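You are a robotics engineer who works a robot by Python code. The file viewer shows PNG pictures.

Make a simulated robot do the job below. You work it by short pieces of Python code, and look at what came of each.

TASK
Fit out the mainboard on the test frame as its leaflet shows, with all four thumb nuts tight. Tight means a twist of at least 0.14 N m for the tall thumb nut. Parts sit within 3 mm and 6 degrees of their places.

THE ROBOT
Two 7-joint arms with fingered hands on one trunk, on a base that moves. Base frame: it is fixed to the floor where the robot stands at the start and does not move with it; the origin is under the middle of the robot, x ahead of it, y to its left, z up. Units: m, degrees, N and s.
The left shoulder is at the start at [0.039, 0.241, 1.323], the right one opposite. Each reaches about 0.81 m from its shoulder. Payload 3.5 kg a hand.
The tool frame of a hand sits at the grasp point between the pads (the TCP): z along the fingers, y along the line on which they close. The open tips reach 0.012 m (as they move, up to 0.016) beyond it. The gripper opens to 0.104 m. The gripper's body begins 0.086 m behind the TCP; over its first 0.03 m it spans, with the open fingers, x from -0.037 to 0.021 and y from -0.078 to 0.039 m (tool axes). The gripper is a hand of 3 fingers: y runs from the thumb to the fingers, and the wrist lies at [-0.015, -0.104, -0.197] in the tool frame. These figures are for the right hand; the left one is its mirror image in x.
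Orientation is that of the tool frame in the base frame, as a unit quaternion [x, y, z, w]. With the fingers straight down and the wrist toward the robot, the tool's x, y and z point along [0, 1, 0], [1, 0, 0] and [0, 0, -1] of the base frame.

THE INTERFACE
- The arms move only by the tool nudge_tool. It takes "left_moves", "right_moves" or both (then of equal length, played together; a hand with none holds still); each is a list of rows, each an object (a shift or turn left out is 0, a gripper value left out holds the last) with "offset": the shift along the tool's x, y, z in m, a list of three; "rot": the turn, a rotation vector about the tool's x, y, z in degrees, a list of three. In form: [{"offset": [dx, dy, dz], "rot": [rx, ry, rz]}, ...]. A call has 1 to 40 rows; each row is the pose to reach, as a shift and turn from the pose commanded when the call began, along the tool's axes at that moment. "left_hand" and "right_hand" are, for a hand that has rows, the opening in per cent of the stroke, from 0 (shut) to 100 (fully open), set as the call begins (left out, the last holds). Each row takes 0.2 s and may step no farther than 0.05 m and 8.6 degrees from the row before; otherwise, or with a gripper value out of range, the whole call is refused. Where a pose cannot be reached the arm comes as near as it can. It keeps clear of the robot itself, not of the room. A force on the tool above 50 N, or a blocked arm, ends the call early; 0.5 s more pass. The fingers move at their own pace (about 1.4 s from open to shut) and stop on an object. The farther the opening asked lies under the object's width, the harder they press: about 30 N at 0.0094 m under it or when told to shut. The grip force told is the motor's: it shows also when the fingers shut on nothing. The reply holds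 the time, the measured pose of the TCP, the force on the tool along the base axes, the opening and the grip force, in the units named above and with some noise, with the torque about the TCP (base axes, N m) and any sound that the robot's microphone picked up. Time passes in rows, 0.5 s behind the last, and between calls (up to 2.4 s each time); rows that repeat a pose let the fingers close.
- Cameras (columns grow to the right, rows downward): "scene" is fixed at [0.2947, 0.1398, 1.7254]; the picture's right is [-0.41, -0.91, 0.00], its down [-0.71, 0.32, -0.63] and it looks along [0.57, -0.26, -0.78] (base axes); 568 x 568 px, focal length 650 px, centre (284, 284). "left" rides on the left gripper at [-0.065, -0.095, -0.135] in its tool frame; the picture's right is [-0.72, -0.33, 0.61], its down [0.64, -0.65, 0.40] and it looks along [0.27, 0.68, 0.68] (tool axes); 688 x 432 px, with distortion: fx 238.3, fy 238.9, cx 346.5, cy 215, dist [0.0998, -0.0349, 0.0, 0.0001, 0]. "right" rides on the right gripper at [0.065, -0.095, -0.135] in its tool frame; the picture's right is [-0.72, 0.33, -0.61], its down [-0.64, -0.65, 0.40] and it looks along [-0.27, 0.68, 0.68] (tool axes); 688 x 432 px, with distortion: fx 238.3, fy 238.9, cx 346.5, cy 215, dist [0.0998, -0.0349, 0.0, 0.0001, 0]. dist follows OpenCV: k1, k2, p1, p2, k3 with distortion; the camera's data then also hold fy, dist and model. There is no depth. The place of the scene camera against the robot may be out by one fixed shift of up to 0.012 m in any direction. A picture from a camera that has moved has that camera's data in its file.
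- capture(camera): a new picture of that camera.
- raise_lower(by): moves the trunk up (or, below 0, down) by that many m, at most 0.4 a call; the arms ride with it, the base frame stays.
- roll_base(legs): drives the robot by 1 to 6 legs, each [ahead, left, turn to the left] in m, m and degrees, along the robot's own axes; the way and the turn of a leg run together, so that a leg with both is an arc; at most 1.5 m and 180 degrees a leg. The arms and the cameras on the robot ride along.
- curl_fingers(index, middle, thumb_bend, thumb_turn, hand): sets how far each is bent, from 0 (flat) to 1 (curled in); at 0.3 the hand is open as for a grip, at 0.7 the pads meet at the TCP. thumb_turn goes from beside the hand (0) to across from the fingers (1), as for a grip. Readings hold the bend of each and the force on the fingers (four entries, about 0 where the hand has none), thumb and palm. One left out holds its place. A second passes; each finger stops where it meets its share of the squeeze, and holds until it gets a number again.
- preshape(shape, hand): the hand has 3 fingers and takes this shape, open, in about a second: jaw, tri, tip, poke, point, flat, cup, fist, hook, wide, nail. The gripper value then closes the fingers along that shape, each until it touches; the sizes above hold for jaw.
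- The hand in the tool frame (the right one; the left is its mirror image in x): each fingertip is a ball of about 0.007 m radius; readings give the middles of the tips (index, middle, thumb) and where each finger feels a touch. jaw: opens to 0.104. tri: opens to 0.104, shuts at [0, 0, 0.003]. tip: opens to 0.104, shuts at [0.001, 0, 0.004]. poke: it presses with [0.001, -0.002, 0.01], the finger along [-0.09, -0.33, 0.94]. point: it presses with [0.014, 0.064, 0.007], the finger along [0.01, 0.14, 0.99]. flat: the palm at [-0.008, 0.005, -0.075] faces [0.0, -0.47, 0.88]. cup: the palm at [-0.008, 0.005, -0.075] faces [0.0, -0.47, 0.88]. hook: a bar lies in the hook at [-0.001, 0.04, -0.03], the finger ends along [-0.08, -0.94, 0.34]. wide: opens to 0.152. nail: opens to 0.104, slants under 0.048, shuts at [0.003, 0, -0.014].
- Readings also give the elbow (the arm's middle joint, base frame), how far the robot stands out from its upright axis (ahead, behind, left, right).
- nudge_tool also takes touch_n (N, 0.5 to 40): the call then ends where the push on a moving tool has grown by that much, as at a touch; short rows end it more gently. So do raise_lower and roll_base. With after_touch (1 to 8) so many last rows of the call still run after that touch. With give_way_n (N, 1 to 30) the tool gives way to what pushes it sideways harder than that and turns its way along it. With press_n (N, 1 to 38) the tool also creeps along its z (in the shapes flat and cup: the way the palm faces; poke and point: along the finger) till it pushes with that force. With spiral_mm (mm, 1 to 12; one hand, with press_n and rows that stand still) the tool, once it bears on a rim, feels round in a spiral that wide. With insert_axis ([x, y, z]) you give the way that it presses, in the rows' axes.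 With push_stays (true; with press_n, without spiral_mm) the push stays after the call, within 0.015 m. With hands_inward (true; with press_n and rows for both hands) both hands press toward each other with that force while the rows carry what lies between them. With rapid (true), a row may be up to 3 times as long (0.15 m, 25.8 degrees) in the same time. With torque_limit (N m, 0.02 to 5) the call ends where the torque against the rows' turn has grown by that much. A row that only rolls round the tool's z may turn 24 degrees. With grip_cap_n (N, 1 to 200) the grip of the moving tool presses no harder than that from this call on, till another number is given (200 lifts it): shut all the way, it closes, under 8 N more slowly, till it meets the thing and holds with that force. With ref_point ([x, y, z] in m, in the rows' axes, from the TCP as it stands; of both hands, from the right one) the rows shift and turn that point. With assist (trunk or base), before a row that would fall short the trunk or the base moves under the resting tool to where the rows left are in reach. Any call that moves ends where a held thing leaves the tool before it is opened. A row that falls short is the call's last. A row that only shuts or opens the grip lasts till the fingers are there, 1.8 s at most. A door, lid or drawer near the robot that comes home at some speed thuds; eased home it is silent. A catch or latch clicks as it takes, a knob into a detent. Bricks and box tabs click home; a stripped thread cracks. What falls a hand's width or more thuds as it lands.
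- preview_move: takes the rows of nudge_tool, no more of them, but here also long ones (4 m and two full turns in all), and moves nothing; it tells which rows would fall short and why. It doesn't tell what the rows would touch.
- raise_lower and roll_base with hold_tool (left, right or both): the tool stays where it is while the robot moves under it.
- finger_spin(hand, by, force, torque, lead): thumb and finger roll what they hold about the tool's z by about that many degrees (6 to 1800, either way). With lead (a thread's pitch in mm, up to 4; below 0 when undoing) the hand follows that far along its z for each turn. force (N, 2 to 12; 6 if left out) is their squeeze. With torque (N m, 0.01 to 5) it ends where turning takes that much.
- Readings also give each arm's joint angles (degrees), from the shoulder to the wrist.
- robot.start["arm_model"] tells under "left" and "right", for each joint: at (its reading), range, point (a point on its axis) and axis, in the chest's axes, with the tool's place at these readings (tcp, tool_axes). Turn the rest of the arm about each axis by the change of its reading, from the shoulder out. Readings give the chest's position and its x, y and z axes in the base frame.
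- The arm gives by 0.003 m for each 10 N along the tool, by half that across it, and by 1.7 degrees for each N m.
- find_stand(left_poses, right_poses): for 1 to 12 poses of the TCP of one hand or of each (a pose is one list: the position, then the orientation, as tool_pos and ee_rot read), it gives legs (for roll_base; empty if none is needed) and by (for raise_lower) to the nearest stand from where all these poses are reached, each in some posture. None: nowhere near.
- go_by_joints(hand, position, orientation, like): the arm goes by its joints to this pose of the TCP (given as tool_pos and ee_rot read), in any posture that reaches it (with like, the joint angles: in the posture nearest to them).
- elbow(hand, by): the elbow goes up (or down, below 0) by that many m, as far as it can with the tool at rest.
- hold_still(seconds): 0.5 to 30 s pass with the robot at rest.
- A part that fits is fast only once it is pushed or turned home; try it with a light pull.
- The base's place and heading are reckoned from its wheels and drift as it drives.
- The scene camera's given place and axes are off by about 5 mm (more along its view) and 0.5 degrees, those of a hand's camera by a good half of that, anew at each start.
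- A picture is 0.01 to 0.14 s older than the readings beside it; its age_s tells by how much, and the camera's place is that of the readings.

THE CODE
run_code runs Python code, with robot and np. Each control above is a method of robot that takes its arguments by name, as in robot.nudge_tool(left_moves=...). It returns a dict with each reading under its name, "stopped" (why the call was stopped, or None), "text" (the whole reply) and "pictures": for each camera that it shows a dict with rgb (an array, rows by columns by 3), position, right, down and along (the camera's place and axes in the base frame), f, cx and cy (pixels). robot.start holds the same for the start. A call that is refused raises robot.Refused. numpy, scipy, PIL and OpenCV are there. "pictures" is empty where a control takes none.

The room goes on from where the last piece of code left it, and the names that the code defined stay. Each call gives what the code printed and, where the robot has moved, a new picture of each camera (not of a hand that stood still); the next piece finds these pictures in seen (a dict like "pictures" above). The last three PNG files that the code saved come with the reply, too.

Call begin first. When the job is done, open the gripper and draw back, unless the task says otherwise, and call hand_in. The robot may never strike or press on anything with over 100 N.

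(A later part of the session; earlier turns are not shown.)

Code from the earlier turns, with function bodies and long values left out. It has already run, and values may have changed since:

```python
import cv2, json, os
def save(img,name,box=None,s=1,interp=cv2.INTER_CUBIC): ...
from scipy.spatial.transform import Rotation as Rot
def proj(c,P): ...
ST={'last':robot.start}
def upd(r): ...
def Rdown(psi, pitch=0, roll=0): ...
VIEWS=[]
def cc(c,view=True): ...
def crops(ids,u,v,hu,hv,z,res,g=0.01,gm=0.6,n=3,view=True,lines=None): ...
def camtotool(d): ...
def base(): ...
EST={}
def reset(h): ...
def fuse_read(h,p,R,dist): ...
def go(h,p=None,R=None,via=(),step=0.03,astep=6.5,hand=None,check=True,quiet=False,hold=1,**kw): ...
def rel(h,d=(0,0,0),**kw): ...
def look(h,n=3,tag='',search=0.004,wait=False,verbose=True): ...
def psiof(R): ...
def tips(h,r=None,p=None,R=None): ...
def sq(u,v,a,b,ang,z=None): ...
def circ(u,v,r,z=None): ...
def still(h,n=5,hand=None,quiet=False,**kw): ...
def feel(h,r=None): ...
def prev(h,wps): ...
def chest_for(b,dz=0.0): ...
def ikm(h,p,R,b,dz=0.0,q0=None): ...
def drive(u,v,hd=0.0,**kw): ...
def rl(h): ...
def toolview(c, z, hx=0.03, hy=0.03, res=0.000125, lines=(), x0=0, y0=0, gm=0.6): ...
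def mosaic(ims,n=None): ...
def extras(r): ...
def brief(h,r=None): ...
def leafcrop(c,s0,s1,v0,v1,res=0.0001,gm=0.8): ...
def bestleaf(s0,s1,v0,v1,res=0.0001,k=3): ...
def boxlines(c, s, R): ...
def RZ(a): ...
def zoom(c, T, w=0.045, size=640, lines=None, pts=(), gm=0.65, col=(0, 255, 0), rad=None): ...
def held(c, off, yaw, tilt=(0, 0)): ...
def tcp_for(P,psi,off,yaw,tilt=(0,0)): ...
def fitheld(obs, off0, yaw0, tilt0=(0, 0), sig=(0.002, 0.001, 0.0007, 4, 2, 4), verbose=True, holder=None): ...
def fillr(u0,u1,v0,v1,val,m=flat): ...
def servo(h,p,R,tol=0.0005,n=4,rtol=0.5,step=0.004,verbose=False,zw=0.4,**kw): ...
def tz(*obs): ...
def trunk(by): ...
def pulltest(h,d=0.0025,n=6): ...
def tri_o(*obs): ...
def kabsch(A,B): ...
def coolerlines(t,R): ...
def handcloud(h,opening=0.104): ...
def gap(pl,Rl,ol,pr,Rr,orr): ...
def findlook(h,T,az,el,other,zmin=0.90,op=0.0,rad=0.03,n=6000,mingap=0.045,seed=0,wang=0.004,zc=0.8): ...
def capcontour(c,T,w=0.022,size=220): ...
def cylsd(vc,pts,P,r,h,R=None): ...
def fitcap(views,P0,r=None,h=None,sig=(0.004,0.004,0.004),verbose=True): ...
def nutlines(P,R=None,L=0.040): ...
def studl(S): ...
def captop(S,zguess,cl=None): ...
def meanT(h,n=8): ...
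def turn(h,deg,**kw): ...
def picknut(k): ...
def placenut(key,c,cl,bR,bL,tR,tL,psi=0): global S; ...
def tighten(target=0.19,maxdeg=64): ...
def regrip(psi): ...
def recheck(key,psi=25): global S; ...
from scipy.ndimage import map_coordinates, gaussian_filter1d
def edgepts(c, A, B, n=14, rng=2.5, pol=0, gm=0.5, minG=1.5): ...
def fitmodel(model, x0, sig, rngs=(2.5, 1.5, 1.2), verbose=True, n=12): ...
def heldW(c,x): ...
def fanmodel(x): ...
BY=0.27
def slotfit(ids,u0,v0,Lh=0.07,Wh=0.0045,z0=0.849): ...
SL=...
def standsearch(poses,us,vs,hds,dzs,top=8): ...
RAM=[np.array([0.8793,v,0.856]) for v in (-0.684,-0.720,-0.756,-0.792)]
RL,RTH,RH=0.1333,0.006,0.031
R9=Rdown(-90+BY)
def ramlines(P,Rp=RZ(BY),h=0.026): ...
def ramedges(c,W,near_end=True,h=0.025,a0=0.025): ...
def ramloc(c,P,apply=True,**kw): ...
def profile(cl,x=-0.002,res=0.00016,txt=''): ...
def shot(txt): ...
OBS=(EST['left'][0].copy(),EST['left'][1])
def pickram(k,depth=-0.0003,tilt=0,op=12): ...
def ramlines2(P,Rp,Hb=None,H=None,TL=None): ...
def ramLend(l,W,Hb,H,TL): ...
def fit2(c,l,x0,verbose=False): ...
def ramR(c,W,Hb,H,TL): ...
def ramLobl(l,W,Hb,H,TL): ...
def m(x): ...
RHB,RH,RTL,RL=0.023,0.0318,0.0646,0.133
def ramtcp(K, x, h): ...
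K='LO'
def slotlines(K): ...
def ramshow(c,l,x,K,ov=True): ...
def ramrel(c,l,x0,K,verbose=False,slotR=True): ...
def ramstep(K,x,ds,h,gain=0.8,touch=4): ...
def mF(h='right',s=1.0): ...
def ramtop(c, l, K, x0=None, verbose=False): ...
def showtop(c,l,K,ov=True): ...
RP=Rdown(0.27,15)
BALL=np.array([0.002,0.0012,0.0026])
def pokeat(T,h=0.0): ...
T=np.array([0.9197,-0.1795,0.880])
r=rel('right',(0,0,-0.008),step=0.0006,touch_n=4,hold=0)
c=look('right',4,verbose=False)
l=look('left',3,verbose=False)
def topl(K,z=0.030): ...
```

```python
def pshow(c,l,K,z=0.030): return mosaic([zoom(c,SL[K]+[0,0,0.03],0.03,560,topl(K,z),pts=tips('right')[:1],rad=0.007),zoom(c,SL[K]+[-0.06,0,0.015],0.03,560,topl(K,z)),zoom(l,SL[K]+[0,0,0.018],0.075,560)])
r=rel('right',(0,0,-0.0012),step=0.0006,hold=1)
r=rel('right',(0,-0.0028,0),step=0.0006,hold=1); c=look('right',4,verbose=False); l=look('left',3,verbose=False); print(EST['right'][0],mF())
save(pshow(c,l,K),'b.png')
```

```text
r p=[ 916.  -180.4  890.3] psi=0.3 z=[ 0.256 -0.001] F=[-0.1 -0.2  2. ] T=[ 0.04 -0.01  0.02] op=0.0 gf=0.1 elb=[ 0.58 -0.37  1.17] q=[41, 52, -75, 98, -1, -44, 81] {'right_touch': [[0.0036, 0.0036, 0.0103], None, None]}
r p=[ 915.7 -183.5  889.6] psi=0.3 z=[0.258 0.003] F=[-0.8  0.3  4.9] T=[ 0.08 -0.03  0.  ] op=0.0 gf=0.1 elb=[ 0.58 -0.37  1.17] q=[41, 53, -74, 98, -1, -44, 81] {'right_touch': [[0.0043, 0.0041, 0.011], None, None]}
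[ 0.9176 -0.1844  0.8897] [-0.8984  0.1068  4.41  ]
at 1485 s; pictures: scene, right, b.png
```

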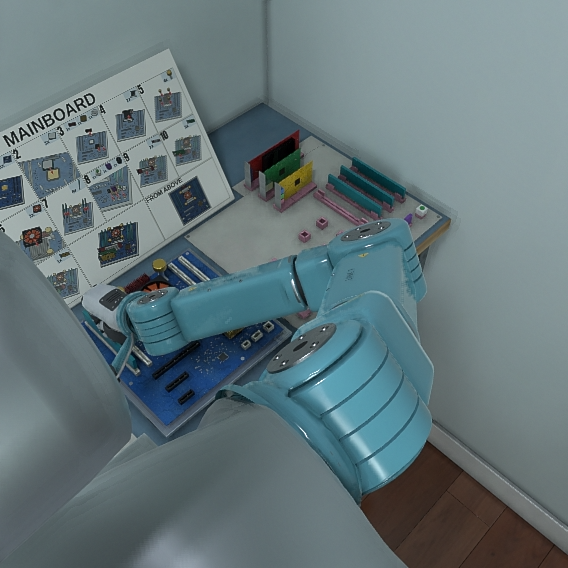

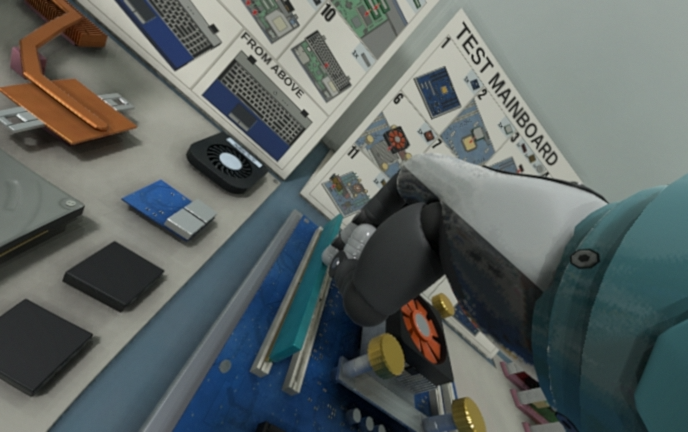

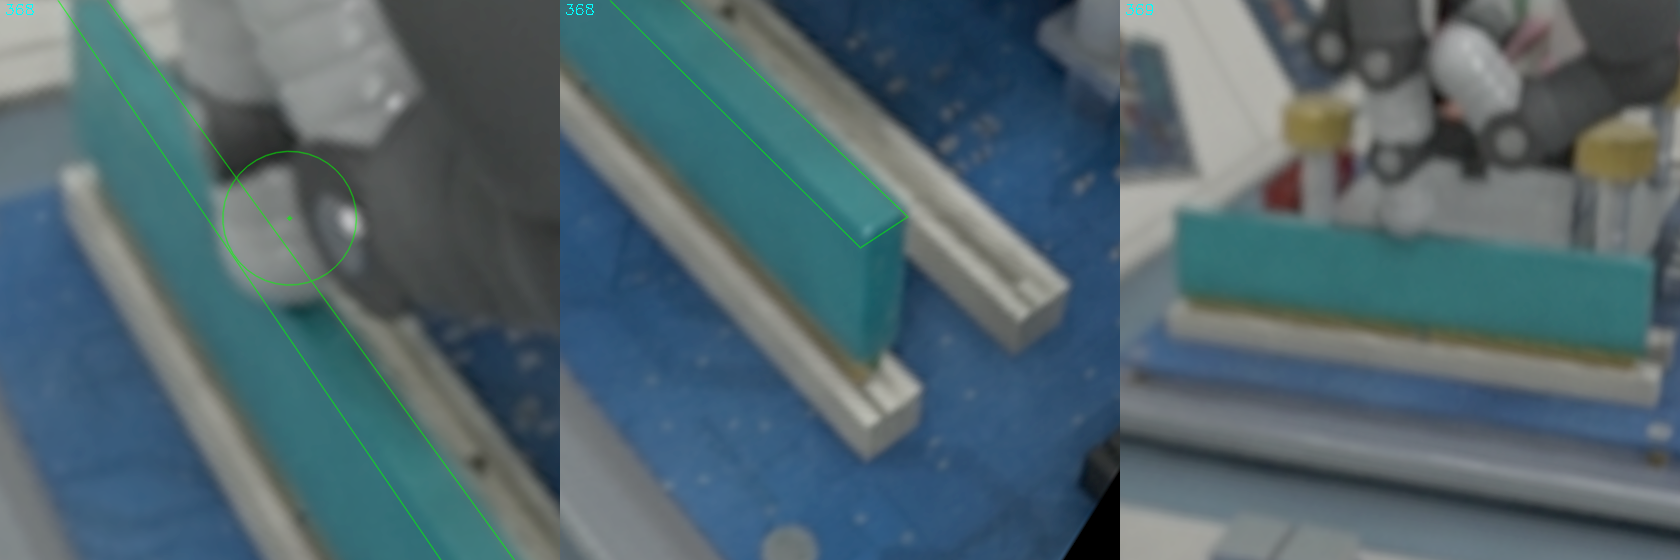

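```python
def pressstep(dz=0.003,du=0,dv=0):
    r=upd(robot.nudge_tool(right_moves=[{'offset':(EST['right'][1].inv().apply([du*k,dv*k,-dz*k])).tolist()} for k in (0.25,0.5,0.75,1,1)])); reset('right')
    F=mF(s=0.5); c=look('right',3,verbose=False); print('F',np.round(F,1),'p',np.round(EST['right'][0]*1e3,1),'touch',r.get('right_touch'),r.get('heard'),r['stopped']); return r,F,c
for k in range(3):
    r,F,c=pressstep(0.003,-0.0005)
    if r.get('heard') or r['stopped']: break
l=look('left',3,verbose=False); save(pshow(c,l,K),'b.png')
```

```text
F [-1.4  0.6  9.5] p [ 917.7 -183.4  889.7] touch [[0.0039, 0.0044, 0.011], None, None] None None
F [-1.6  1.1 11.9] p [ 917.7 -182.3  889.4] touch [[0.0039, 0.0037, 0.0111], None, None] None None
F [-1.   2.4 17.7] p [ 917.9 -181.5  889.4] touch [[0.0044, 0.0044, 0.0113], None, None] None None
at 1490 s; pictures: scene, b.png
```

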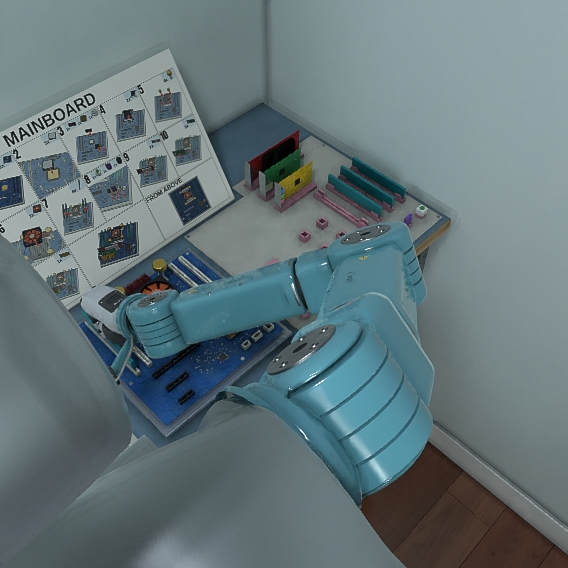

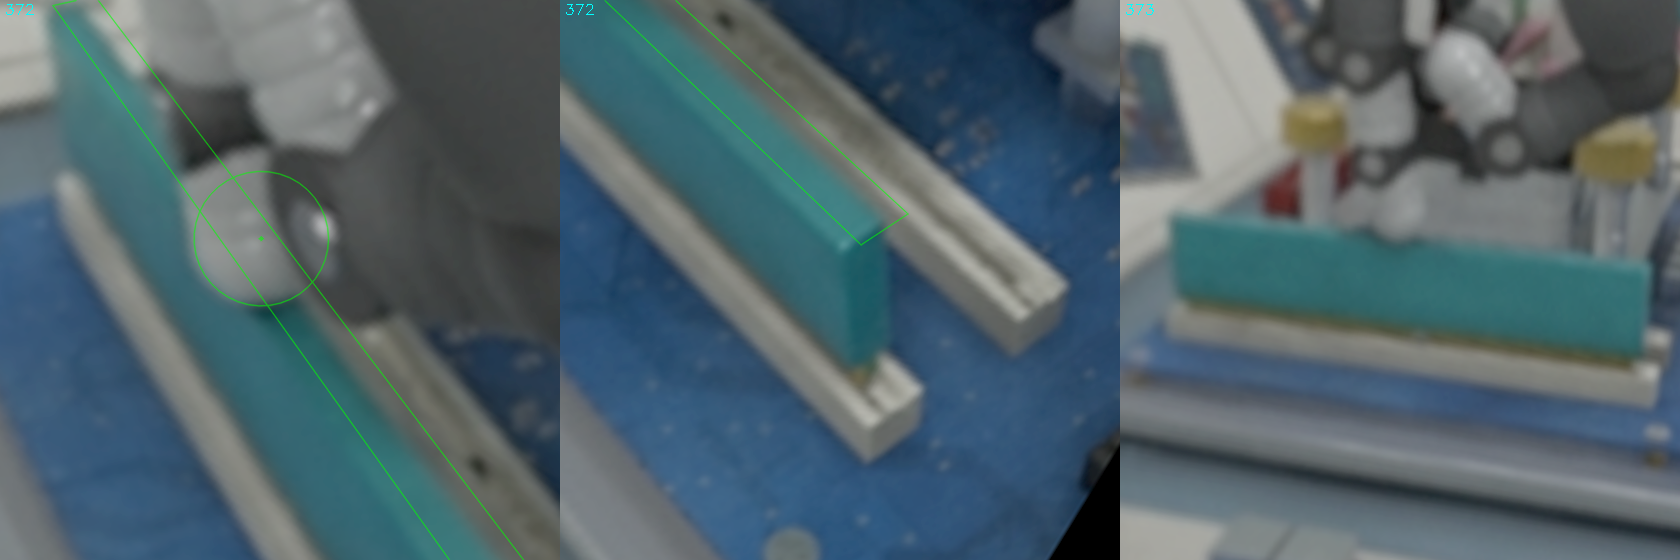

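```python
V0=-0.1843
for k in range(4):
    dv=V0-EST['right'][0][1]
    r,F,c=pressstep(0.0 if abs(dv)>0.001 else 0.003,0,0.8*dv-(0 if abs(dv)>0.001 else 0.0008))
    if r.get('heard') or r['stopped']: break
l=look('left',3,verbose=False); save(pshow(c,l,K),'b.png')
```

```text
F [ 0.7  1.7 16.8] p [ 919.  -184.1  888.6] touch [[0.0043, 0.0031, 0.0099], None, None] None None
F [-2.3  1.3 19.3] p [ 918.1 -185.   887.5] touch [[0.0046, 0.0023, 0.0103], None, None] None None
F [-8.   1.7 23.8] p [ 916.  -184.1  886. ] touch [[0.0033, 0.0053, 0.0099], None, None] snap None
at 1495 s; pictures: scene, right, b.png
```

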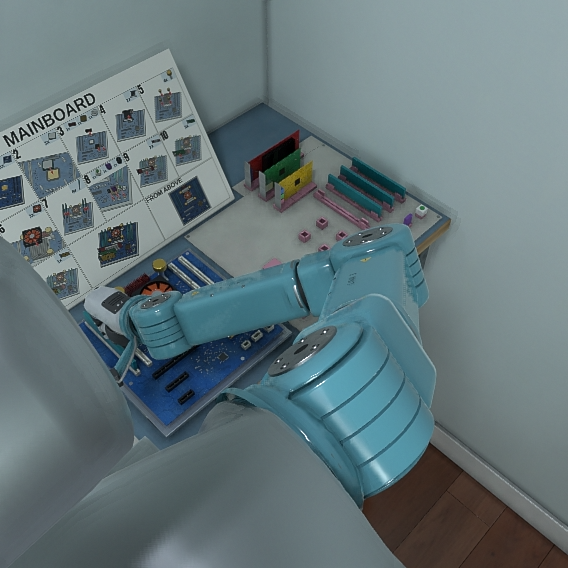

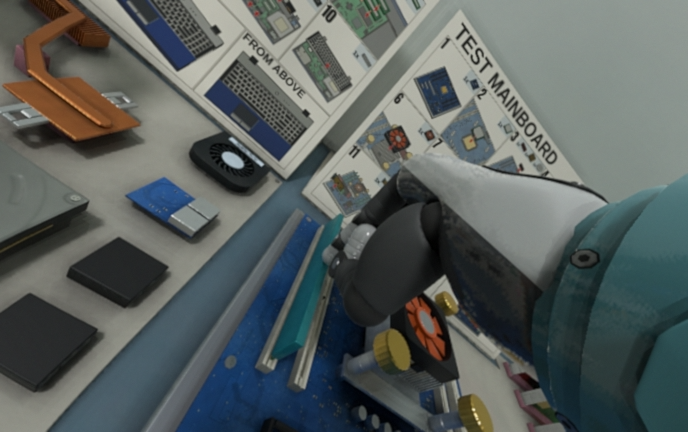

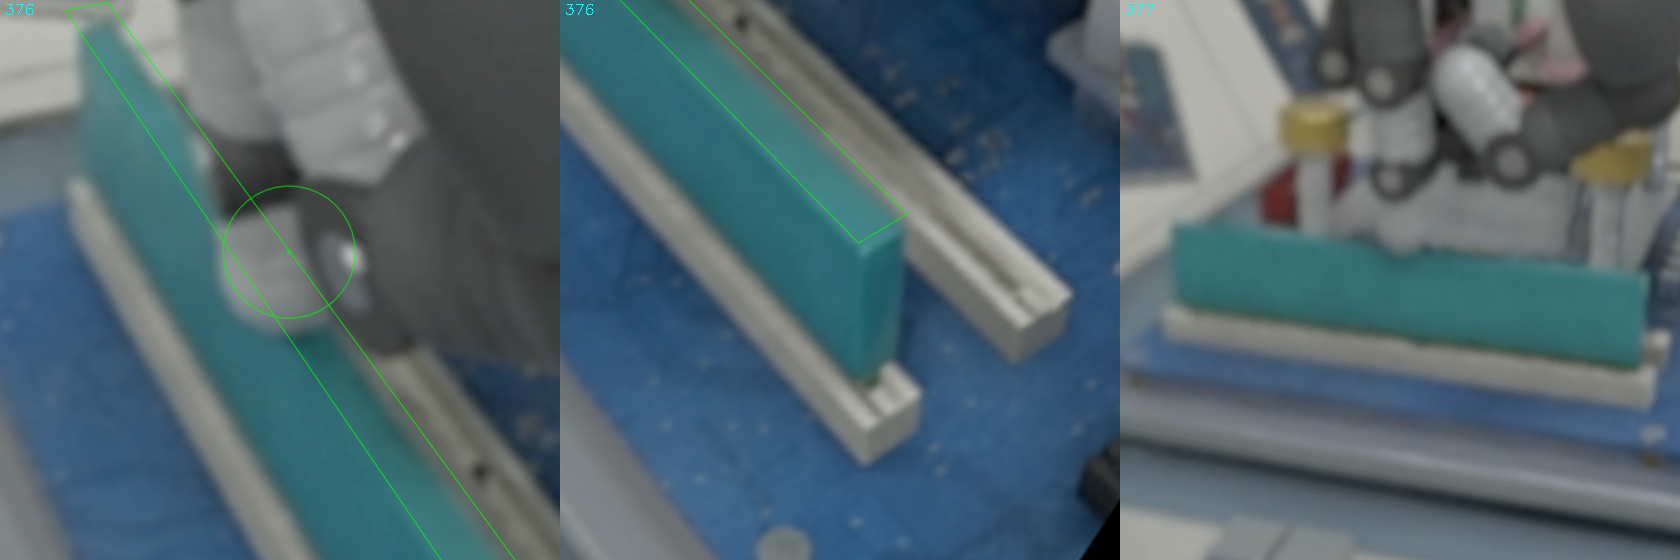

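```python
def unload(dz=0.016,dv=0.004):
    r=upd(robot.nudge_tool(right_moves=[{'offset':(EST['right'][1].inv().apply([0,dv*min(1,k*1.2),dz*k])).tolist()} for k in (0.15,0.3,0.45,0.6,0.8,1,1)])); reset('right'); print(brief('right',r)); look('right',verbose=False)
unload(0.02,0.004)
r=go('right',[0.945,-0.2466,0.94],Rdown(0),via=[(EST['right'][0]+[0,0,0.04],RP)],quiet=True); c=look('right',4)
save(crops([c['id']],0.92,-0.185,0.08,0.02,0.8775,0.0002,g=0.01,lines=topl(K,0.0275)),'a.png')
PARK=np.array([0.39,0.18,1.10])
def parkleft():
    b=base(); p=EST['left'][0]
    r=go('left',[b[0]+PARK[0],b[1]+PARK[1],PARK[2]],OBS[1],via=[([p[0]-0.05,p[1]+0.05,max(p[2],1.02)],OBS[1])],step=0.03,quiet=True)
def toA():
    parkleft(); r=go('right',[0.90,base()[1]-0.38,0.97],Rdown(0),quiet=True)
    r=drive(0.412,-0.187); r=go('right',[0.90,-0.40,0.96],Rdown(-10),quiet=True); c=rl('right'); print(base())
toA()
r=upd(robot.preshape(shape='tip',hand='right')); r=still('right',6,hand=12,grip_cap_n=18); c=look('right')
```

```text
r p=[ 914.2 -182.5  893.1] psi=0.3 z=[ 0.256 -0.001] F=[-1.4 -0.1 -0.1] T=[ 0.    0.01 -0.01] op=0.0 gf=0.1 elb=[ 0.58 -0.37  1.17] q=[41, 53, -74, 99, 0, -45, 80]
locate 379 r [24, 38] inl 59 med 0.11 dTCP mm [ 0.41  0.18 -1.38] drot [-0.04  0.    0.06]
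  vis p [ 946.19 -245.73  938.94] est err [-1.31 -0.5   1.1 ] psi 0.38 [ 0.0049 -0.0008]
base [ 0.414 -0.189 -0.173] None [0.534, 0.24, 0.556, 0.58] {}
locate 380 r [35, 60] inl 92 med 0.14 dTCP mm [2.3  3.47 0.11] drot [-0.03 -0.07  0.36]
[ 0.415  -0.1887  0.1886]
r p=[ 902.8 -397.8  960.8] psi=-9.7 z=[ 0.003 -0.001] F=[0.4 0.2 0.9] T=[-0.01 -0.01  0.02] op=11.3 gf=0.0 elb=[ 0.64 -0.62  1.19] q=[56, 46, -77, 109, 26, -74, 78] meanF=[ 0.1 -0.   0. ]
  tips [[0.3, 12.5, 4.1], [-8.9, -4.8, -47.1], [-0.1, -14.2, 3.3]] ff [0.0, 0.0, 0.0, 0.0, 0.0, 0.0]
locate 381 r [35, 60] inl 92 med 0.13 dTCP mm [ 0.06  0.07 -0.02] drot [-0.02 -0.06  0.  ]
  vis p [ 903.47 -396.97  959.41] est err [0.02 0.13 0.01] psi -9.69 [0.0072 0.0012]
at 1512 s; pictures: scene, right, left, a.png
```

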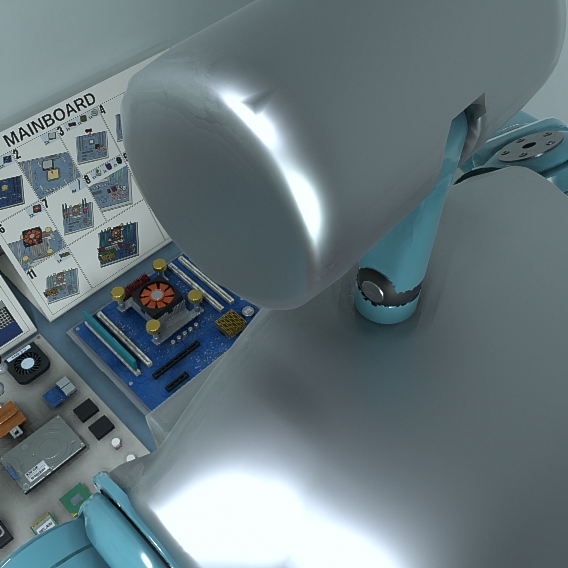

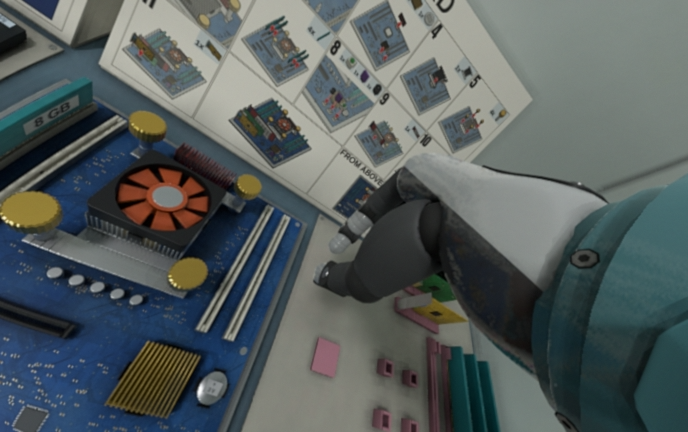

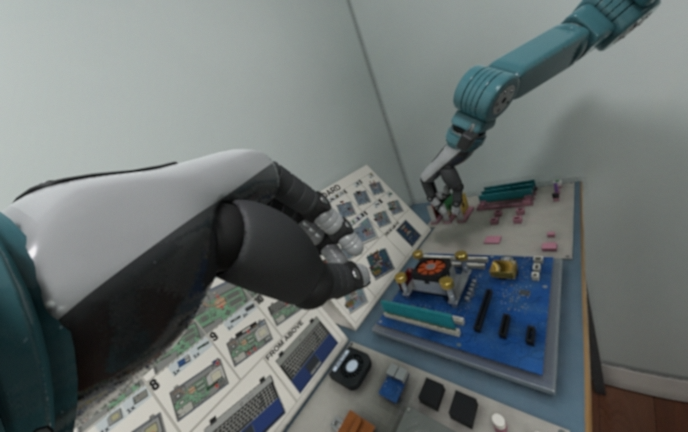

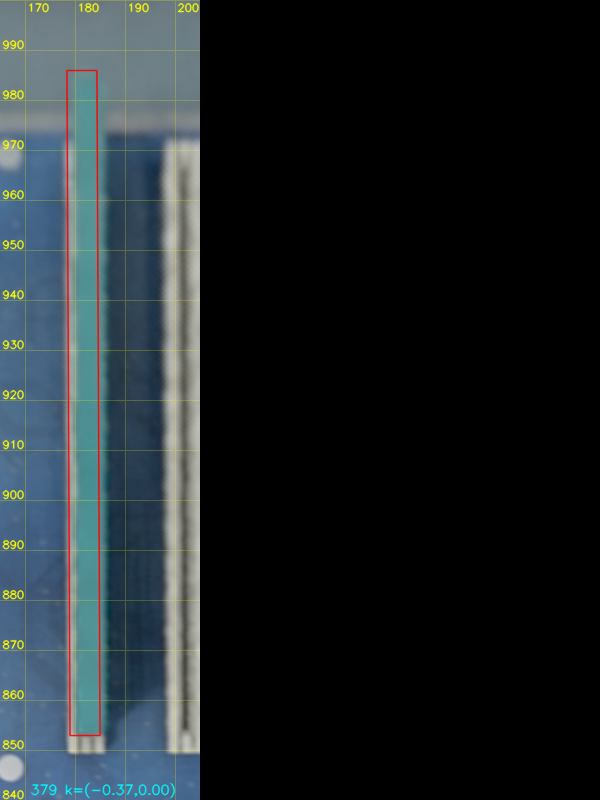

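```python
r=upd(robot.elbow(hand='right',by=-0.12)); reset('right'); print(brief('right',r),r['stands out']); c=look('right',verbose=False)
r=go('right',[0.89,-0.54,0.95],Rdown(-45)); c=look('right'); print(ST['last']['stands out'])
c,x=pickram(1,depth=-0.0003)
save(mosaic([zoom(c,RAM[1]-[0,0,0.01],0.08,900,ramlines(RAM[1]+x[:3]))]),'a.png')
```

```text
r p=[ 901.7 -397.2  960.7] psi=-9.7 z=[0.001 0.003] F=[-0.   0.4  0.9] T=[ 0.    0.01 -0.01] op=11.3 gf=0.1 elb=[ 0.58 -0.55  1.08] q=[24, 27, -31, 109, 9, -85, 45] [0.528, 0.24, 0.557, 0.441]
r p=[ 889.7 -541.3  952.4] psi=-44.6 z=[ 0.001 -0.006] F=[ 0.4  0.2 -0.2] T=[ 0.   -0.02 -0.01] op=11.3 gf=0.0 elb=[ 0.55 -0.58  1.08] q=[18, 31, -17, 106, 1, -93, 62]
locate 383 r [2, 18] inl 19 med 0.08 dTCP mm [ 0.79  1.17 -0.59] drot [-0.04  0.06 -0.04]
  vis p [ 890.01 -540.08  951.28] est err [-0.16 -0.54 -0.1 ] psi -44.79 [ 0.0018 -0.0057]
[0.516, 0.24, 0.557, 0.463]
edges (n,med,mad): [(8, 0.05, 0.0), (8, -0.14, 0.06), (8, -0.08, 0.19), (8, 0.17, 0.38), (8, 0.03, 0.0), (8, 0.02, 0.0)]
stick seen at [ 0.52 -0.19 -0.05] yaw 0.02
edges (n,med,mad): [(8, 0.05, 0.0), (8, -0.07, 0.06), (8, -0.14, 0.19), (8, 0.11, 0.19)]
stick seen at [-0.71 -0.57  0.06] yaw 0.14
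r p=[ 878.4 -721.6  856.1] psi=-89.7 z=[-0.006 -0.001] F=[ 0.2 -0.3  0.1] T=[-0.02 -0.02 -0.01] op=11.3 gf=0.1 elb=[ 0.59 -0.56  1.09] q=[27, 28, -6, 61, -9, -82, 85]
edges (n,med,mad): [(8, 0.05, 0.06), (8, -0.02, 0.06), (7, 0.06, 0.25), (7, -0.06, 0.0)]
stick seen at [-0.    0.31 -0.03] yaw 0.06
err [-0.0887 -0.4013  0.0755]
at 1522 s; pictures: scene, right, a.png
```

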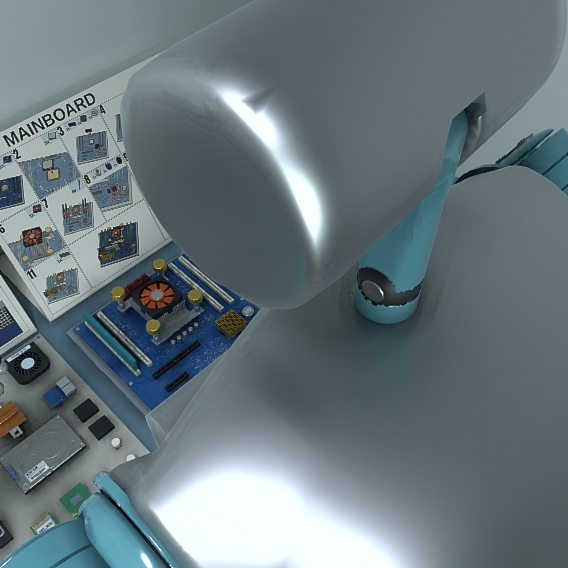

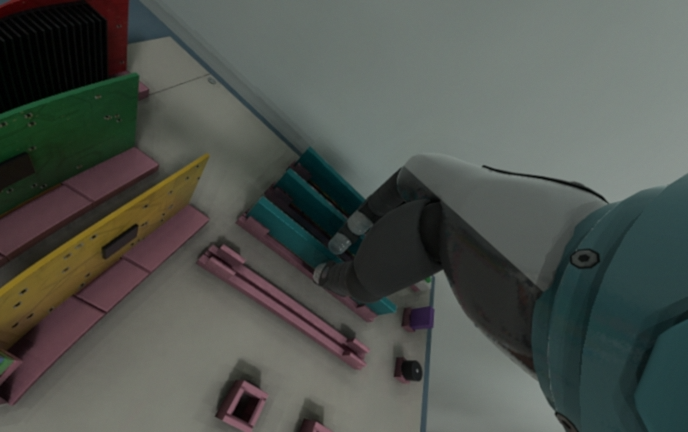

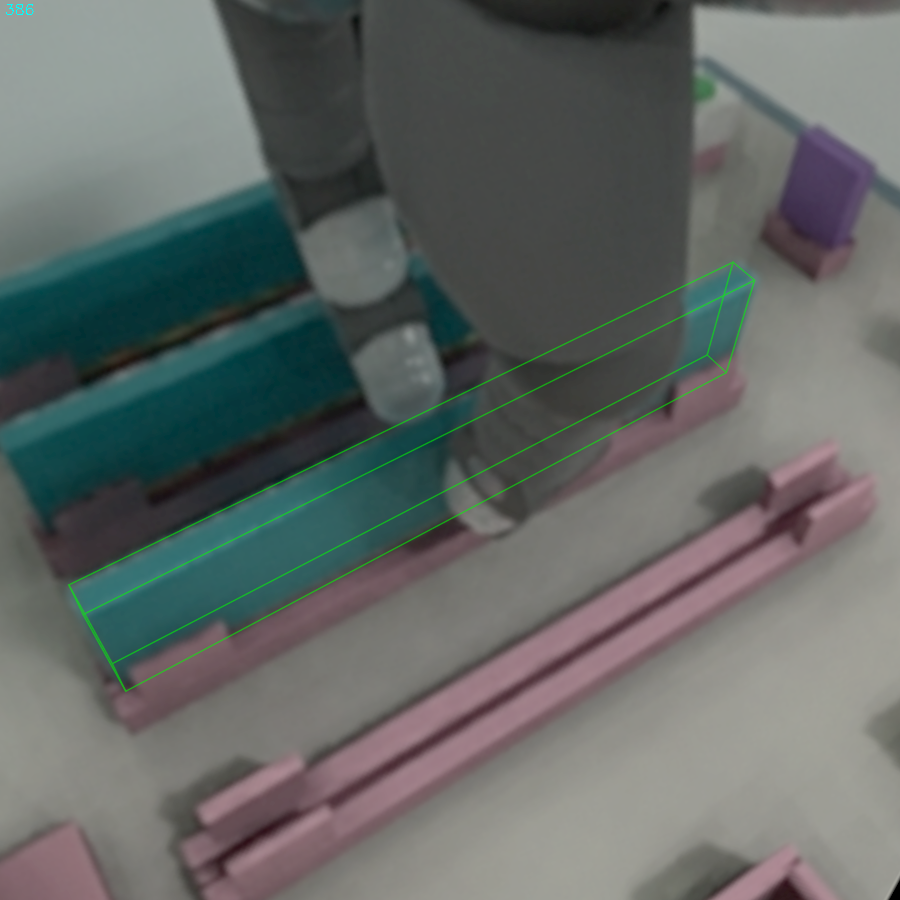

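```python
def chan(c,name):
    key=('ch',c['id'],name)
    if key not in ST:
        I=c['rgb'].astype(np.float32); R_,G_,B_=I[...,0],I[...,1],I[...,2]
        if name=='teal': t=np.minimum(G_-R_,(G_-R_)-0.8*(B_-G_))
        elif name=='gold': t=np.minimum(R_-B_,2*(G_-B_))
        elif name=='white': t=np.minimum(np.minimum(R_,G_),B_)
        elif name=='dark': t=-np.maximum(np.maximum(R_,G_),B_)
        ST[key]=np.repeat(t[...,None],3,2)
    return ST[key]
_edgepts0=edgepts
def edgepts(c,A,B,n=14,rng=2.5,pol=0,gm=0.5,minG=1.5):
    # pol may be (channel, a world point on the side where the channel is high)
    if not isinstance(pol,tuple): return _edgepts0(c,A,B,n,rng,pol,gm,minG)
    I=chan(c,pol[0]); d=cc(c); ts=(np.arange(n)+.5)/n; A=np.array(A); B=np.array(B); P=A+(B-A)*ts[:,None]
    q=proj(d,P); t=proj(d,P+(B-A)*1e-3)-q; t/=np.linalg.norm(t,axis=1)[:,None]; nr=np.c_[-t[:,1],t[:,0]]
    qi=proj(d,P+np.array(pol[1])*1e-3)-q; s=np.arange(-rng-1.5,rng+1.51,0.125); out=[]
    for k in range(n):
        sg=np.sign(qi[k]@nr[k]); pr=0
        for a in(-0.8,0,0.8):
            X=q[k]+nr[k]*s[:,None]+t[k]*a
            pr=pr+cv2.remap(I,X[None,:,0].astype(np.float32),X[None,:,1].astype(np.float32),cv2.INTER_CUBIC)[0][:,0]/3
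        G=sg*gaussian_filter1d(pr,5,order=1)*8; m=np.abs(s)<=rng; i=np.argmax(np.where(m,G,-1))
        if G[i]<2.5 or abs(s[i])>rng-0.13: continue
        out.append((ts[k],q[k]+nr[k]*s[i],nr[k],G[i]))
    return out
def ramR2(c,W,tongue=True):
    L2,T2=RL/2,RTH/2-0.0003; o=W(0,0,0); X,Y,Z=W(1,0,0)-o,W(0,1,0)-o,W(0,0,1)-o
    E=[(c,W(0.063,-T2,-0.0002),W(0.04,-T2,-0.0002),('teal',Y)),(c,W(0.04,-T2,-0.0002),W(0.02,-T2,-0.0002),('teal',Y)),(c,W(-0.054,-T2,-0.0002),W(-0.064,-T2,-0.0002),('teal',Y)),
       (c,W(L2,T2,-0.001),W(L2,T2,-0.02),('teal',-X)),(c,W(-L2,T2,-0.002),W(-L2,T2,-0.02),('teal',X)),(c,W(-L2,-T2*.6,0),W(-L2,T2*.6,0),('teal',X)),
       (c,W(0.062,T2,-RHB),W(0.015,T2,-RHB),('teal',Y*-1+Z)),(c,W(-0.038,T2,-RHB),W(-0.06,T2,-RHB),('teal',-Y+Z))]
    if tongue: E+=[(c,W(0.06,0.0006,-RH),W(0.015,0.0006,-RH),('gold',-Y+Z)),(c,W(-0.035,0.0006,-RH),W(-0.06,0.0006,-RH),('gold',-Y+Z))]
    return E
def ramheld(c,x0,sig=(0.0012,0.0006,0.0003,4,1.5,4),rngs=(6,4,2.5,1.5),verbose=True,**kw):
    x=fitmodel(lambda x: ramR2(c,heldW(c,x),**kw),x0,sig,n=8,rngs=rngs,verbose=verbose); print('grip',np.round(x[:3]*1e3,2),np.round(x[3:],2)); return x
# test on earlier views, where the two-camera fit gave [0.29,-0.02,-3.48, 95.8,1.07,2.46] (318) and [-0.8,0.88,-2.3, 94.5,1.66,3.1] (320)
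for i in (317,318,320,333,335,337): ramheld(VIEWS[i],np.r_[0,0.0004,-0.0025,92,0,0])
r=rel('right',(0,0.001,0),step=0.001,quiet=True); c=look('right',verbose=False); x=ramloc(c,RAM[1],near_end=False)
r=still('right',7,hand=0,grip_cap_n=15); cg=look('right',verbose=False); x=ramloc(cg,RAM[1],near_end=False,apply=False)
p,R=camtotool(cc(cg)); off=R.inv().apply(RAM[1]+x[:3]-p); print(off*1e3)
r=rel('right',(0,0,0.016),step=0.002,touch_n=6,hold=0); assert not r['stopped']
r=go('right',[0.88,-0.50,0.96],Rdown(-65),via=[([0.879,-0.71,0.94],R9)],step=0.02,quiet=True); c=look('right',4)
xs=ramheld(c,np.r_[off[0],0.0004,off[2],92,0,0])
P,Rp=held(c,xs[:3],xs[3],xs[4:]); save(zoom(c,P-[0,0,0.012],0.08,1000,ramlines2(P,Rp)),'a.png')
```

```text
edges (n,med,mad): [(8, -0.12, 0.06), (8, 0.07, 0.13), (8, 0.08, 0.06), (8, -0.01, 0.12), (8, -0.02, 0.12), (8, 0.0, 0.0), (8, -0.18, 0.06), (8, -0.23, 0.0), (8, 0.39, 0.19), (8, 0.33, 0.31)]
grip [-0.78  1.02 -2.57] [92.13  0.61  3.63]
edges (n,med,mad): [(8, 0.01, 0.12), (8, 0.01, 0.19), (8, 0.25, 0.06), (8, -0.02, 0.07), (8, 0.13, 0.12), (8, -0.12, 0.12), (8, -0.06, 0.19), (8, -0.06, 0.06), (7, 0.13, 0.12), (8, 0.0, 0.06)]
grip [-0.29  0.92 -2.61] [95.31  0.73  3.33]
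edges (n,med,mad): [(8, -0.12, 0.06), (8, 0.01, 0.13), (8, 0.26, 0.0), (8, -0.0, 0.25), (8, 0.12, 0.12), (8, -0.12, 0.0), (8, 0.25, 0.06), (8, -0.25, 0.0), (7, -0.13, 0.12), (8, 0.12, 0.06)]
grip [ 0.06  0.86 -2.62] [93.89  1.07  3.49]
edges (n,med,mad): [(8, -0.08, 0.06), (8, 0.05, 0.06), (8, -0.06, 0.06), (8, -0.01, 0.13), (8, -0.25, 0.13), (8, 0.12, 0.0), (8, -0.13, 0.06), (8, -0.12, 0.0), (8, 0.12, 0.13), (5, 0.01, 0.12)]
grip [ 0.    0.69 -2.48] [94.45  0.55  3.48]
edges (n,med,mad): [(8, -0.01, 0.0), (8, -0.01, 0.12), (8, -0.07, 0.06), (8, 0.0, 0.12), (8, 0.0, 0.06), (8, -0.0, 0.0), (8, 0.12, 0.0), (8, -0.0, 0.0), (8, -0.13, 0.06), (6, -0.06, 0.06)]
grip [ 0.27  0.82 -2.68] [93.96  0.48  3.38]
edges (n,med,mad): [(8, 0.07, 0.06), (8, -0.06, 0.12), (8, -0.07, 0.06), (8, -0.01, 0.12), (8, -0.06, 0.06), (8, 0.0, 0.0), (8, -0.06, 0.06), (8, 0.0, 0.0), (8, 0.01, 0.0), (8, 0.07, 0.06)]
grip [ 0.13  1.01 -2.59] [93.75  0.1   3.87]
edges (n,med,mad): [(8, -0.02, 0.06), (8, 0.04, 0.06), (8, -0.09, 0.12), (8, 0.03, 0.12)]
stick seen at [ 0.37 -0.95  0.11] yaw 0.01
r p=[ 878.4 -719.5  855.2] psi=-89.9 z=[-0.005 -0.007] F=[-0.3 -0.8  0.3] T=[-0.04  0.01  0.  ] op=0.0 gf=14.6 elb=[ 0.59 -0.57  1.09] q=[27, 28, -6, 61, -9, -83, 85] {'right_touch': [[0.0022, 0.0021, 0.005], None, [0.0002, -0.004, 0.0032]]} meanF=[-0.5 -0.4 -0.1]
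  tips [[2.0, 5.8, 5.4], [-8.8, -3.2, -57.3], [0.1, -9.1, 2.0]] ff [14.9, 0.1, 0.0, 0.1, 14.2, 0.1]
edges (n,med,mad): [(8, 0.04, 0.06), (8, -0.07, 0.0), (8, -0.41, 0.25), (8, 0.28, 0.13)]
stick seen at [ 0.45  0.32 -0.05] yaw 0.11
[ 0.999   0.6566 -0.3405]
r p=[ 877.9 -720.7  871. ] psi=-89.7 z=[-0.005 -0.007] F=[ 0.5  0.5 -1.3] T=[-0.02 -0.   -0.03] op=0.0 gf=14.6 elb=[ 0.59 -0.57  1.1 ] q=[27, 29, -7, 65, -7, -86, 85] {'right_touch': [[0.0021, 0.0019, 0.0044], None, [0.0013, -0.0039, 0.0036]]}
locate 389 r [2, 15] inl 16 med 0.10 dTCP mm [ 0.21  0.53 -1.83] drot [-0.07  0.09 -0.1 ]
  vis p [ 879.75 -499.76  960.77] est err [-0.49 -0.51  0.57] psi -65.21 [ 0.0037 -0.006 ]
edges (n,med,mad): [(8, -0.02, 0.0), (8, 0.05, 0.06), (8, 0.07, 0.06), (8, 0.01, 0.0), (8, 0.21, 0.12), (8, -0.34, 0.13), (8, 0.12, 0.0), (8, 0.01, 0.0), (8, 0.01, 0.0), (8, 0.01, 0.0)]
grip [ 1.72  0.46 -0.57] [93.13 -1.23  5.4 ]
at 1531 s; pictures: scene, right, a.png
```

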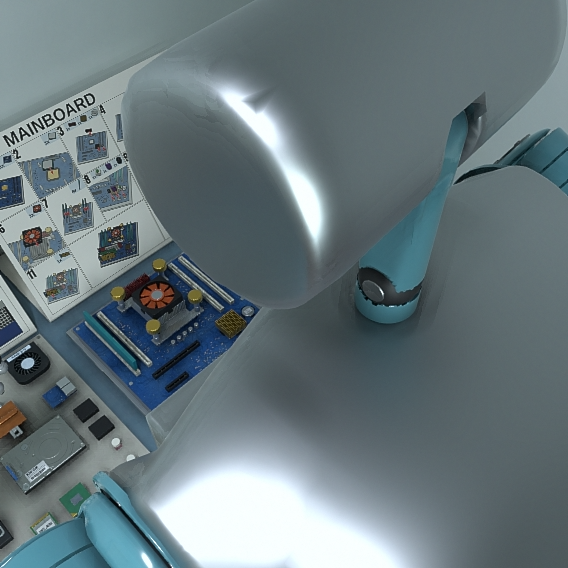

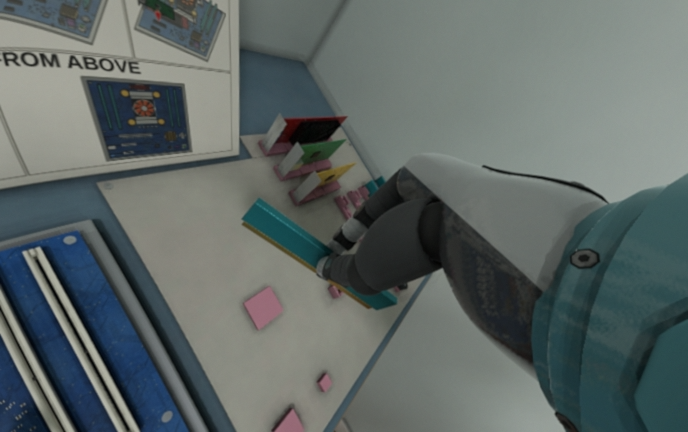

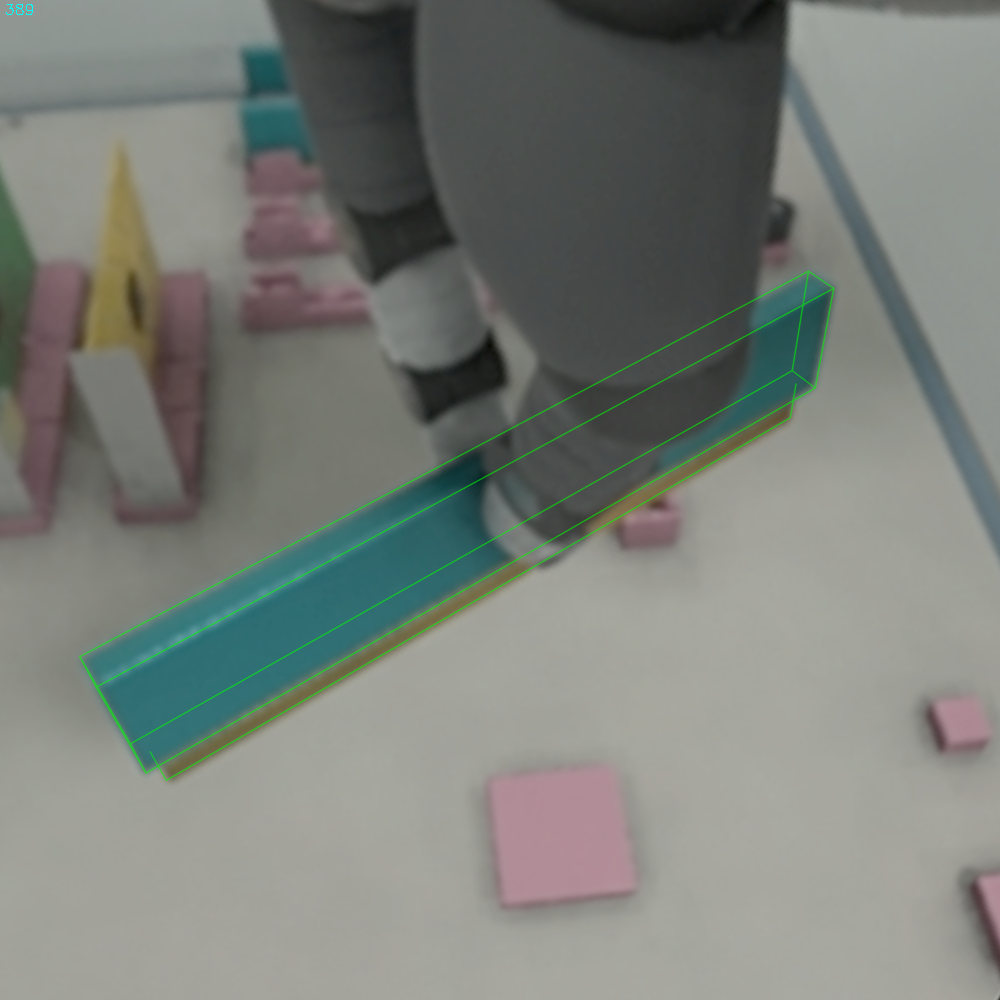

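```python
def toB(v=0.09):
    r=go('right',[0.88,-0.50,0.97],Rdown(-70),step=0.02,quiet=True)
    r=drive(0.40,v); c=rl('right'); print(base()); return c
def ramtcp(K,x,h,keep=0.0):
    # keep: degrees of the stick's lean in the grip that are left in
    p,R=tcp_for([0,0,0],BY,x[:3],x[3],(x[4],x[5]-keep)); P,Rp=held((p,R),x[:3],x[3],x[4:6]); tip=P+Rp.apply([0,0,-RH])
    return p+SL[K]+[0,0,h]-tip,R
def ramerr(c,x,K):
    W=heldW(c,x); e=[RZ(-BY).apply(W(a,0,-RH)-SL[K])-[a,0,0] for a in (0.06,-0.06)]; top=RZ(-BY).apply(W(0,0,0)-W(0,0,-RH))
    print('  far',np.round(e[0]*1e3,2),'near',np.round(e[1]*1e3,2),'lean(+v) %.2f'%np.degrees(top[1]/RH)); return e
c=toB(); xs=ramheld(c,xs)
K='LI'; p,R=ramtcp(K,xs,0.04,2.5); print(p,psiof(R),ikm('right',p,R,base(),0,ST['last']['right_joint angles']))
r=go('right',p,R,via=[([p[0],p[1],0.965],R)],step=0.02); c=look('right',4); xs=ramheld(c,xs); ramerr(c,xs,K)
p,R=ramtcp(K,xs,0.012,2.5); r=go('right',p,R,step=0.004,touch_n=4,hold=0); c=look('right',4); xs=ramheld(c,xs); ramerr(c,xs,K)
save(ramshow(c,None,xs,K),'a.png')
```

```text
base [0.396 0.097 0.189] None [0.506, 0.24, 0.558, 0.401] {'right_touch': [[0.0021, 0.0014, 0.0036], None, [0.0013, -0.0036, 0.0027]]}
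locate 390 r [18, 31] inl 47 med 0.12 dTCP mm [ 0.09  0.14 -0.67] drot [-0.1   0.08  0.18]
[0.3952 0.0954 0.3675]
edges (n,med,mad): [(8, -0.07, 0.06), (8, -0.07, 0.06), (8, 0.38, 0.06), (8, -0.0, 0.07), (8, 0.01, 0.31), (8, -0.11, 0.0), (8, 0.11, 0.0), (8, -0.13, 0.06), (7, 0.36, 0.25), (8, -0.0, 0.06)]
grip [ 1.87  0.42 -0.79] [92.48 -0.75  6.09]
[ 0.9177 -0.2056  0.9209] -92.23317460183522 {'err': 0.0, 'marg': 13, 'q': [37, -5, -3, 66, -44, -102, 89], 'elb': [0.63, -0.12, 1.09]}
r p=[ 917.7 -206.3  921.7] psi=-92.1 z=[ 0.011 -0.063] F=[-0.   0.2  0. ] T=[ 0.01 -0.   -0.01] op=0.0 gf=14.8 elb=[ 0.64 -0.16  1.09] q=[37, 3, -17, 67, -28, -108, 97] {'right_touch': [[0.0022, 0.0016, 0.0045], None, [0.0022, -0.0048, 0.0029]]}
locate 391 r [12, 20] inl 32 med 0.15 dTCP mm [1.15 1.34 0.19] drot [-0.01 -0.07  0.13]
  vis p [ 916.72 -206.06  921.32] est err [ 0.99  0.32 -0.18] psi -92.12 [ 0.0115 -0.0675]
edges (n,med,mad): [(8, -0.06, 0.13), (8, 0.0, 0.12), (8, 0.25, 0.06), (8, 0.05, 0.06), (8, 0.11, 0.12), (8, -0.14, 0.06), (8, -0.19, 0.06), (8, -0.19, 0.06), (8, 0.25, 0.06), (8, 0.06, 0.06)]
grip [ 2.42  0.32 -0.93] [91.49 -1.38  6.6 ]
  far [-0.77 -1.16 40.01] near [-0.75  0.64 41.07] lean(+v) -2.78
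r p=[ 919.3 -204.7  891.4] psi=-91.3 z=[ 0.021 -0.065] F=[-0.6  0.7  0.1] T=[-0.02  0.02 -0.01] op=0.0 gf=14.4 elb=[ 0.63 -0.15  1.09] q=[36, 2, -17, 62, -28, -102, 99] {'right_touch': [[0.0021, 0.0016, 0.004], None, [0.0023, -0.0041, 0.0031]]}
locate 392 r [7, 18] inl 22 med 0.13 dTCP mm [ 0.35 -0.26  0.52] drot [0.   0.02 0.09]
  vis p [ 918.02 -205.51  891.42] est err [-0.64 -0.09  1.23] psi -91.21 [ 0.0241 -0.0672]
edges (n,med,mad): [(8, -0.01, 0.13), (8, -0.13, 0.12), (8, 0.14, 0.06), (8, 0.12, 0.07), (8, -0.19, 0.2), (8, 0.01, 0.12), (8, -0.01, 0.06), (8, -0.18, 0.06), (8, 0.12, 0.0), (8, 0.0, 0.12)]
grip [ 2.37  0.28 -1.14] [91.46 -1.25  6.41]
  far [ 0.9   0.34 11.15] near [ 0.9   0.21 10.57] lean(+v) -2.58
at 1540 s; pictures: scene, right, left, a.png
```

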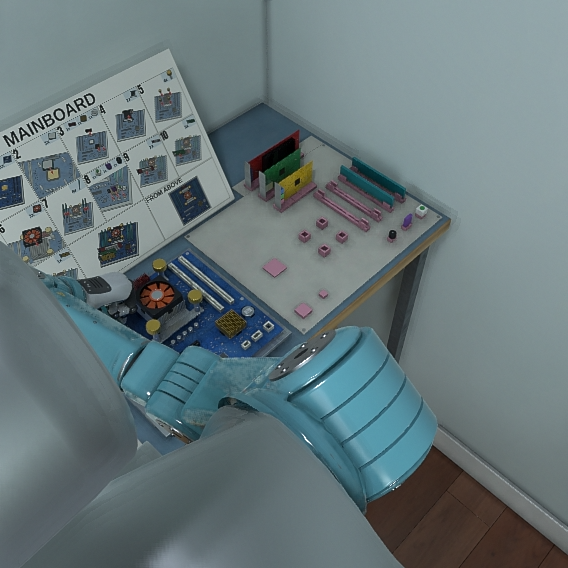

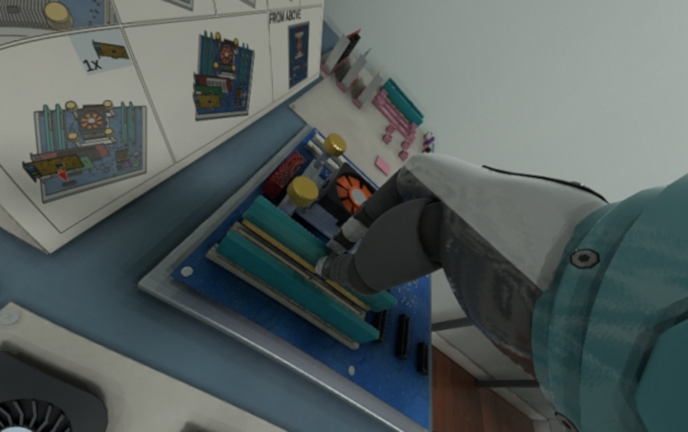

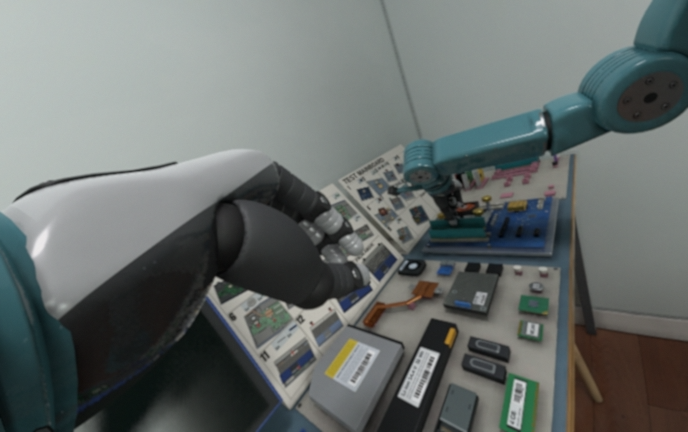

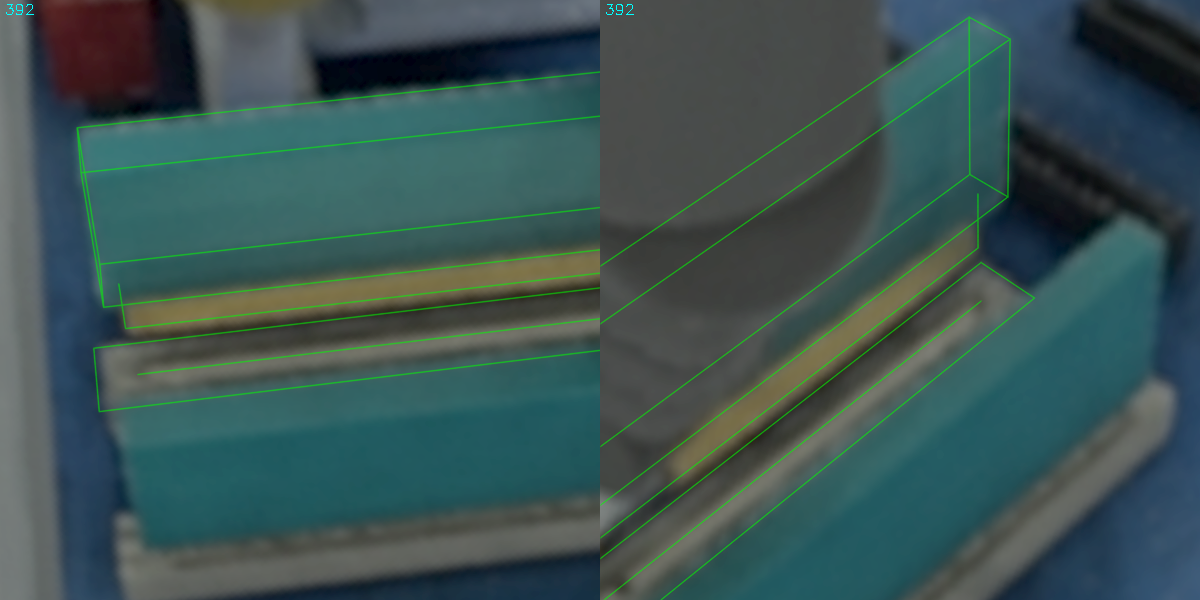

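```python
DS=np.array([-0.0004,-0.0001,0])
def ramservo(K,h,keep,n=4,tol=0.00035):
    global xs
    for i in range(n):
        p,R=ramtcp(K,xs,h,keep); p=p+DS; p0,R0,_=EST['right']; g=1 if np.linalg.norm(p-p0)>0.003 else 0.7
        r=go('right',p0+(p-p0)*g,Rot.from_rotvec(0.7*(R*R0.inv()).as_rotvec())*R0,step=0.002,astep=1,touch_n=4,hold=0,quiet=True)
        c=look('right',4,verbose=False); xs=ramheld(c,xs,rngs=(3,2,1.5),verbose=False); e=ramerr(c,xs,K)
        if r['stopped'] or max(abs(e[0][1]-DS[1]),abs(e[1][1]-DS[1]),abs(e[0][0]-DS[0]))<tol: break
    return c,r
c,r=ramservo(K,0.0018,2.5)
save(np.vstack([ramshow(c,None,xs,K),ramshow(c,None,xs,K,False)]),'a.png')
```

```text
grip [ 2.28  0.29 -1.22] [91.56 -1.08  6.57]
  far [-0.4  -0.39  2.83] near [-0.39 -0.69  1.98] lean(+v) -2.67
grip [ 2.29  0.2  -1.33] [91.67 -0.95  6.48]
  far [-0.33 -0.47  2.8 ] near [-0.33 -1.02  2.21] lean(+v) -2.33
grip [ 2.36  0.17 -1.42] [91.3  -1.33  6.92]
  far [-1.05 -0.95  0.76] near [-1.04  0.27  1.89] lean(+v) -3.00
grip [ 2.35  0.14 -1.41] [91.43 -0.83  7.05]
  far [-0.24  1.22  2.86] near [-0.24  1.22  2.17] lean(+v) -2.84
at 1543 s; pictures: scene, right, a.png
```

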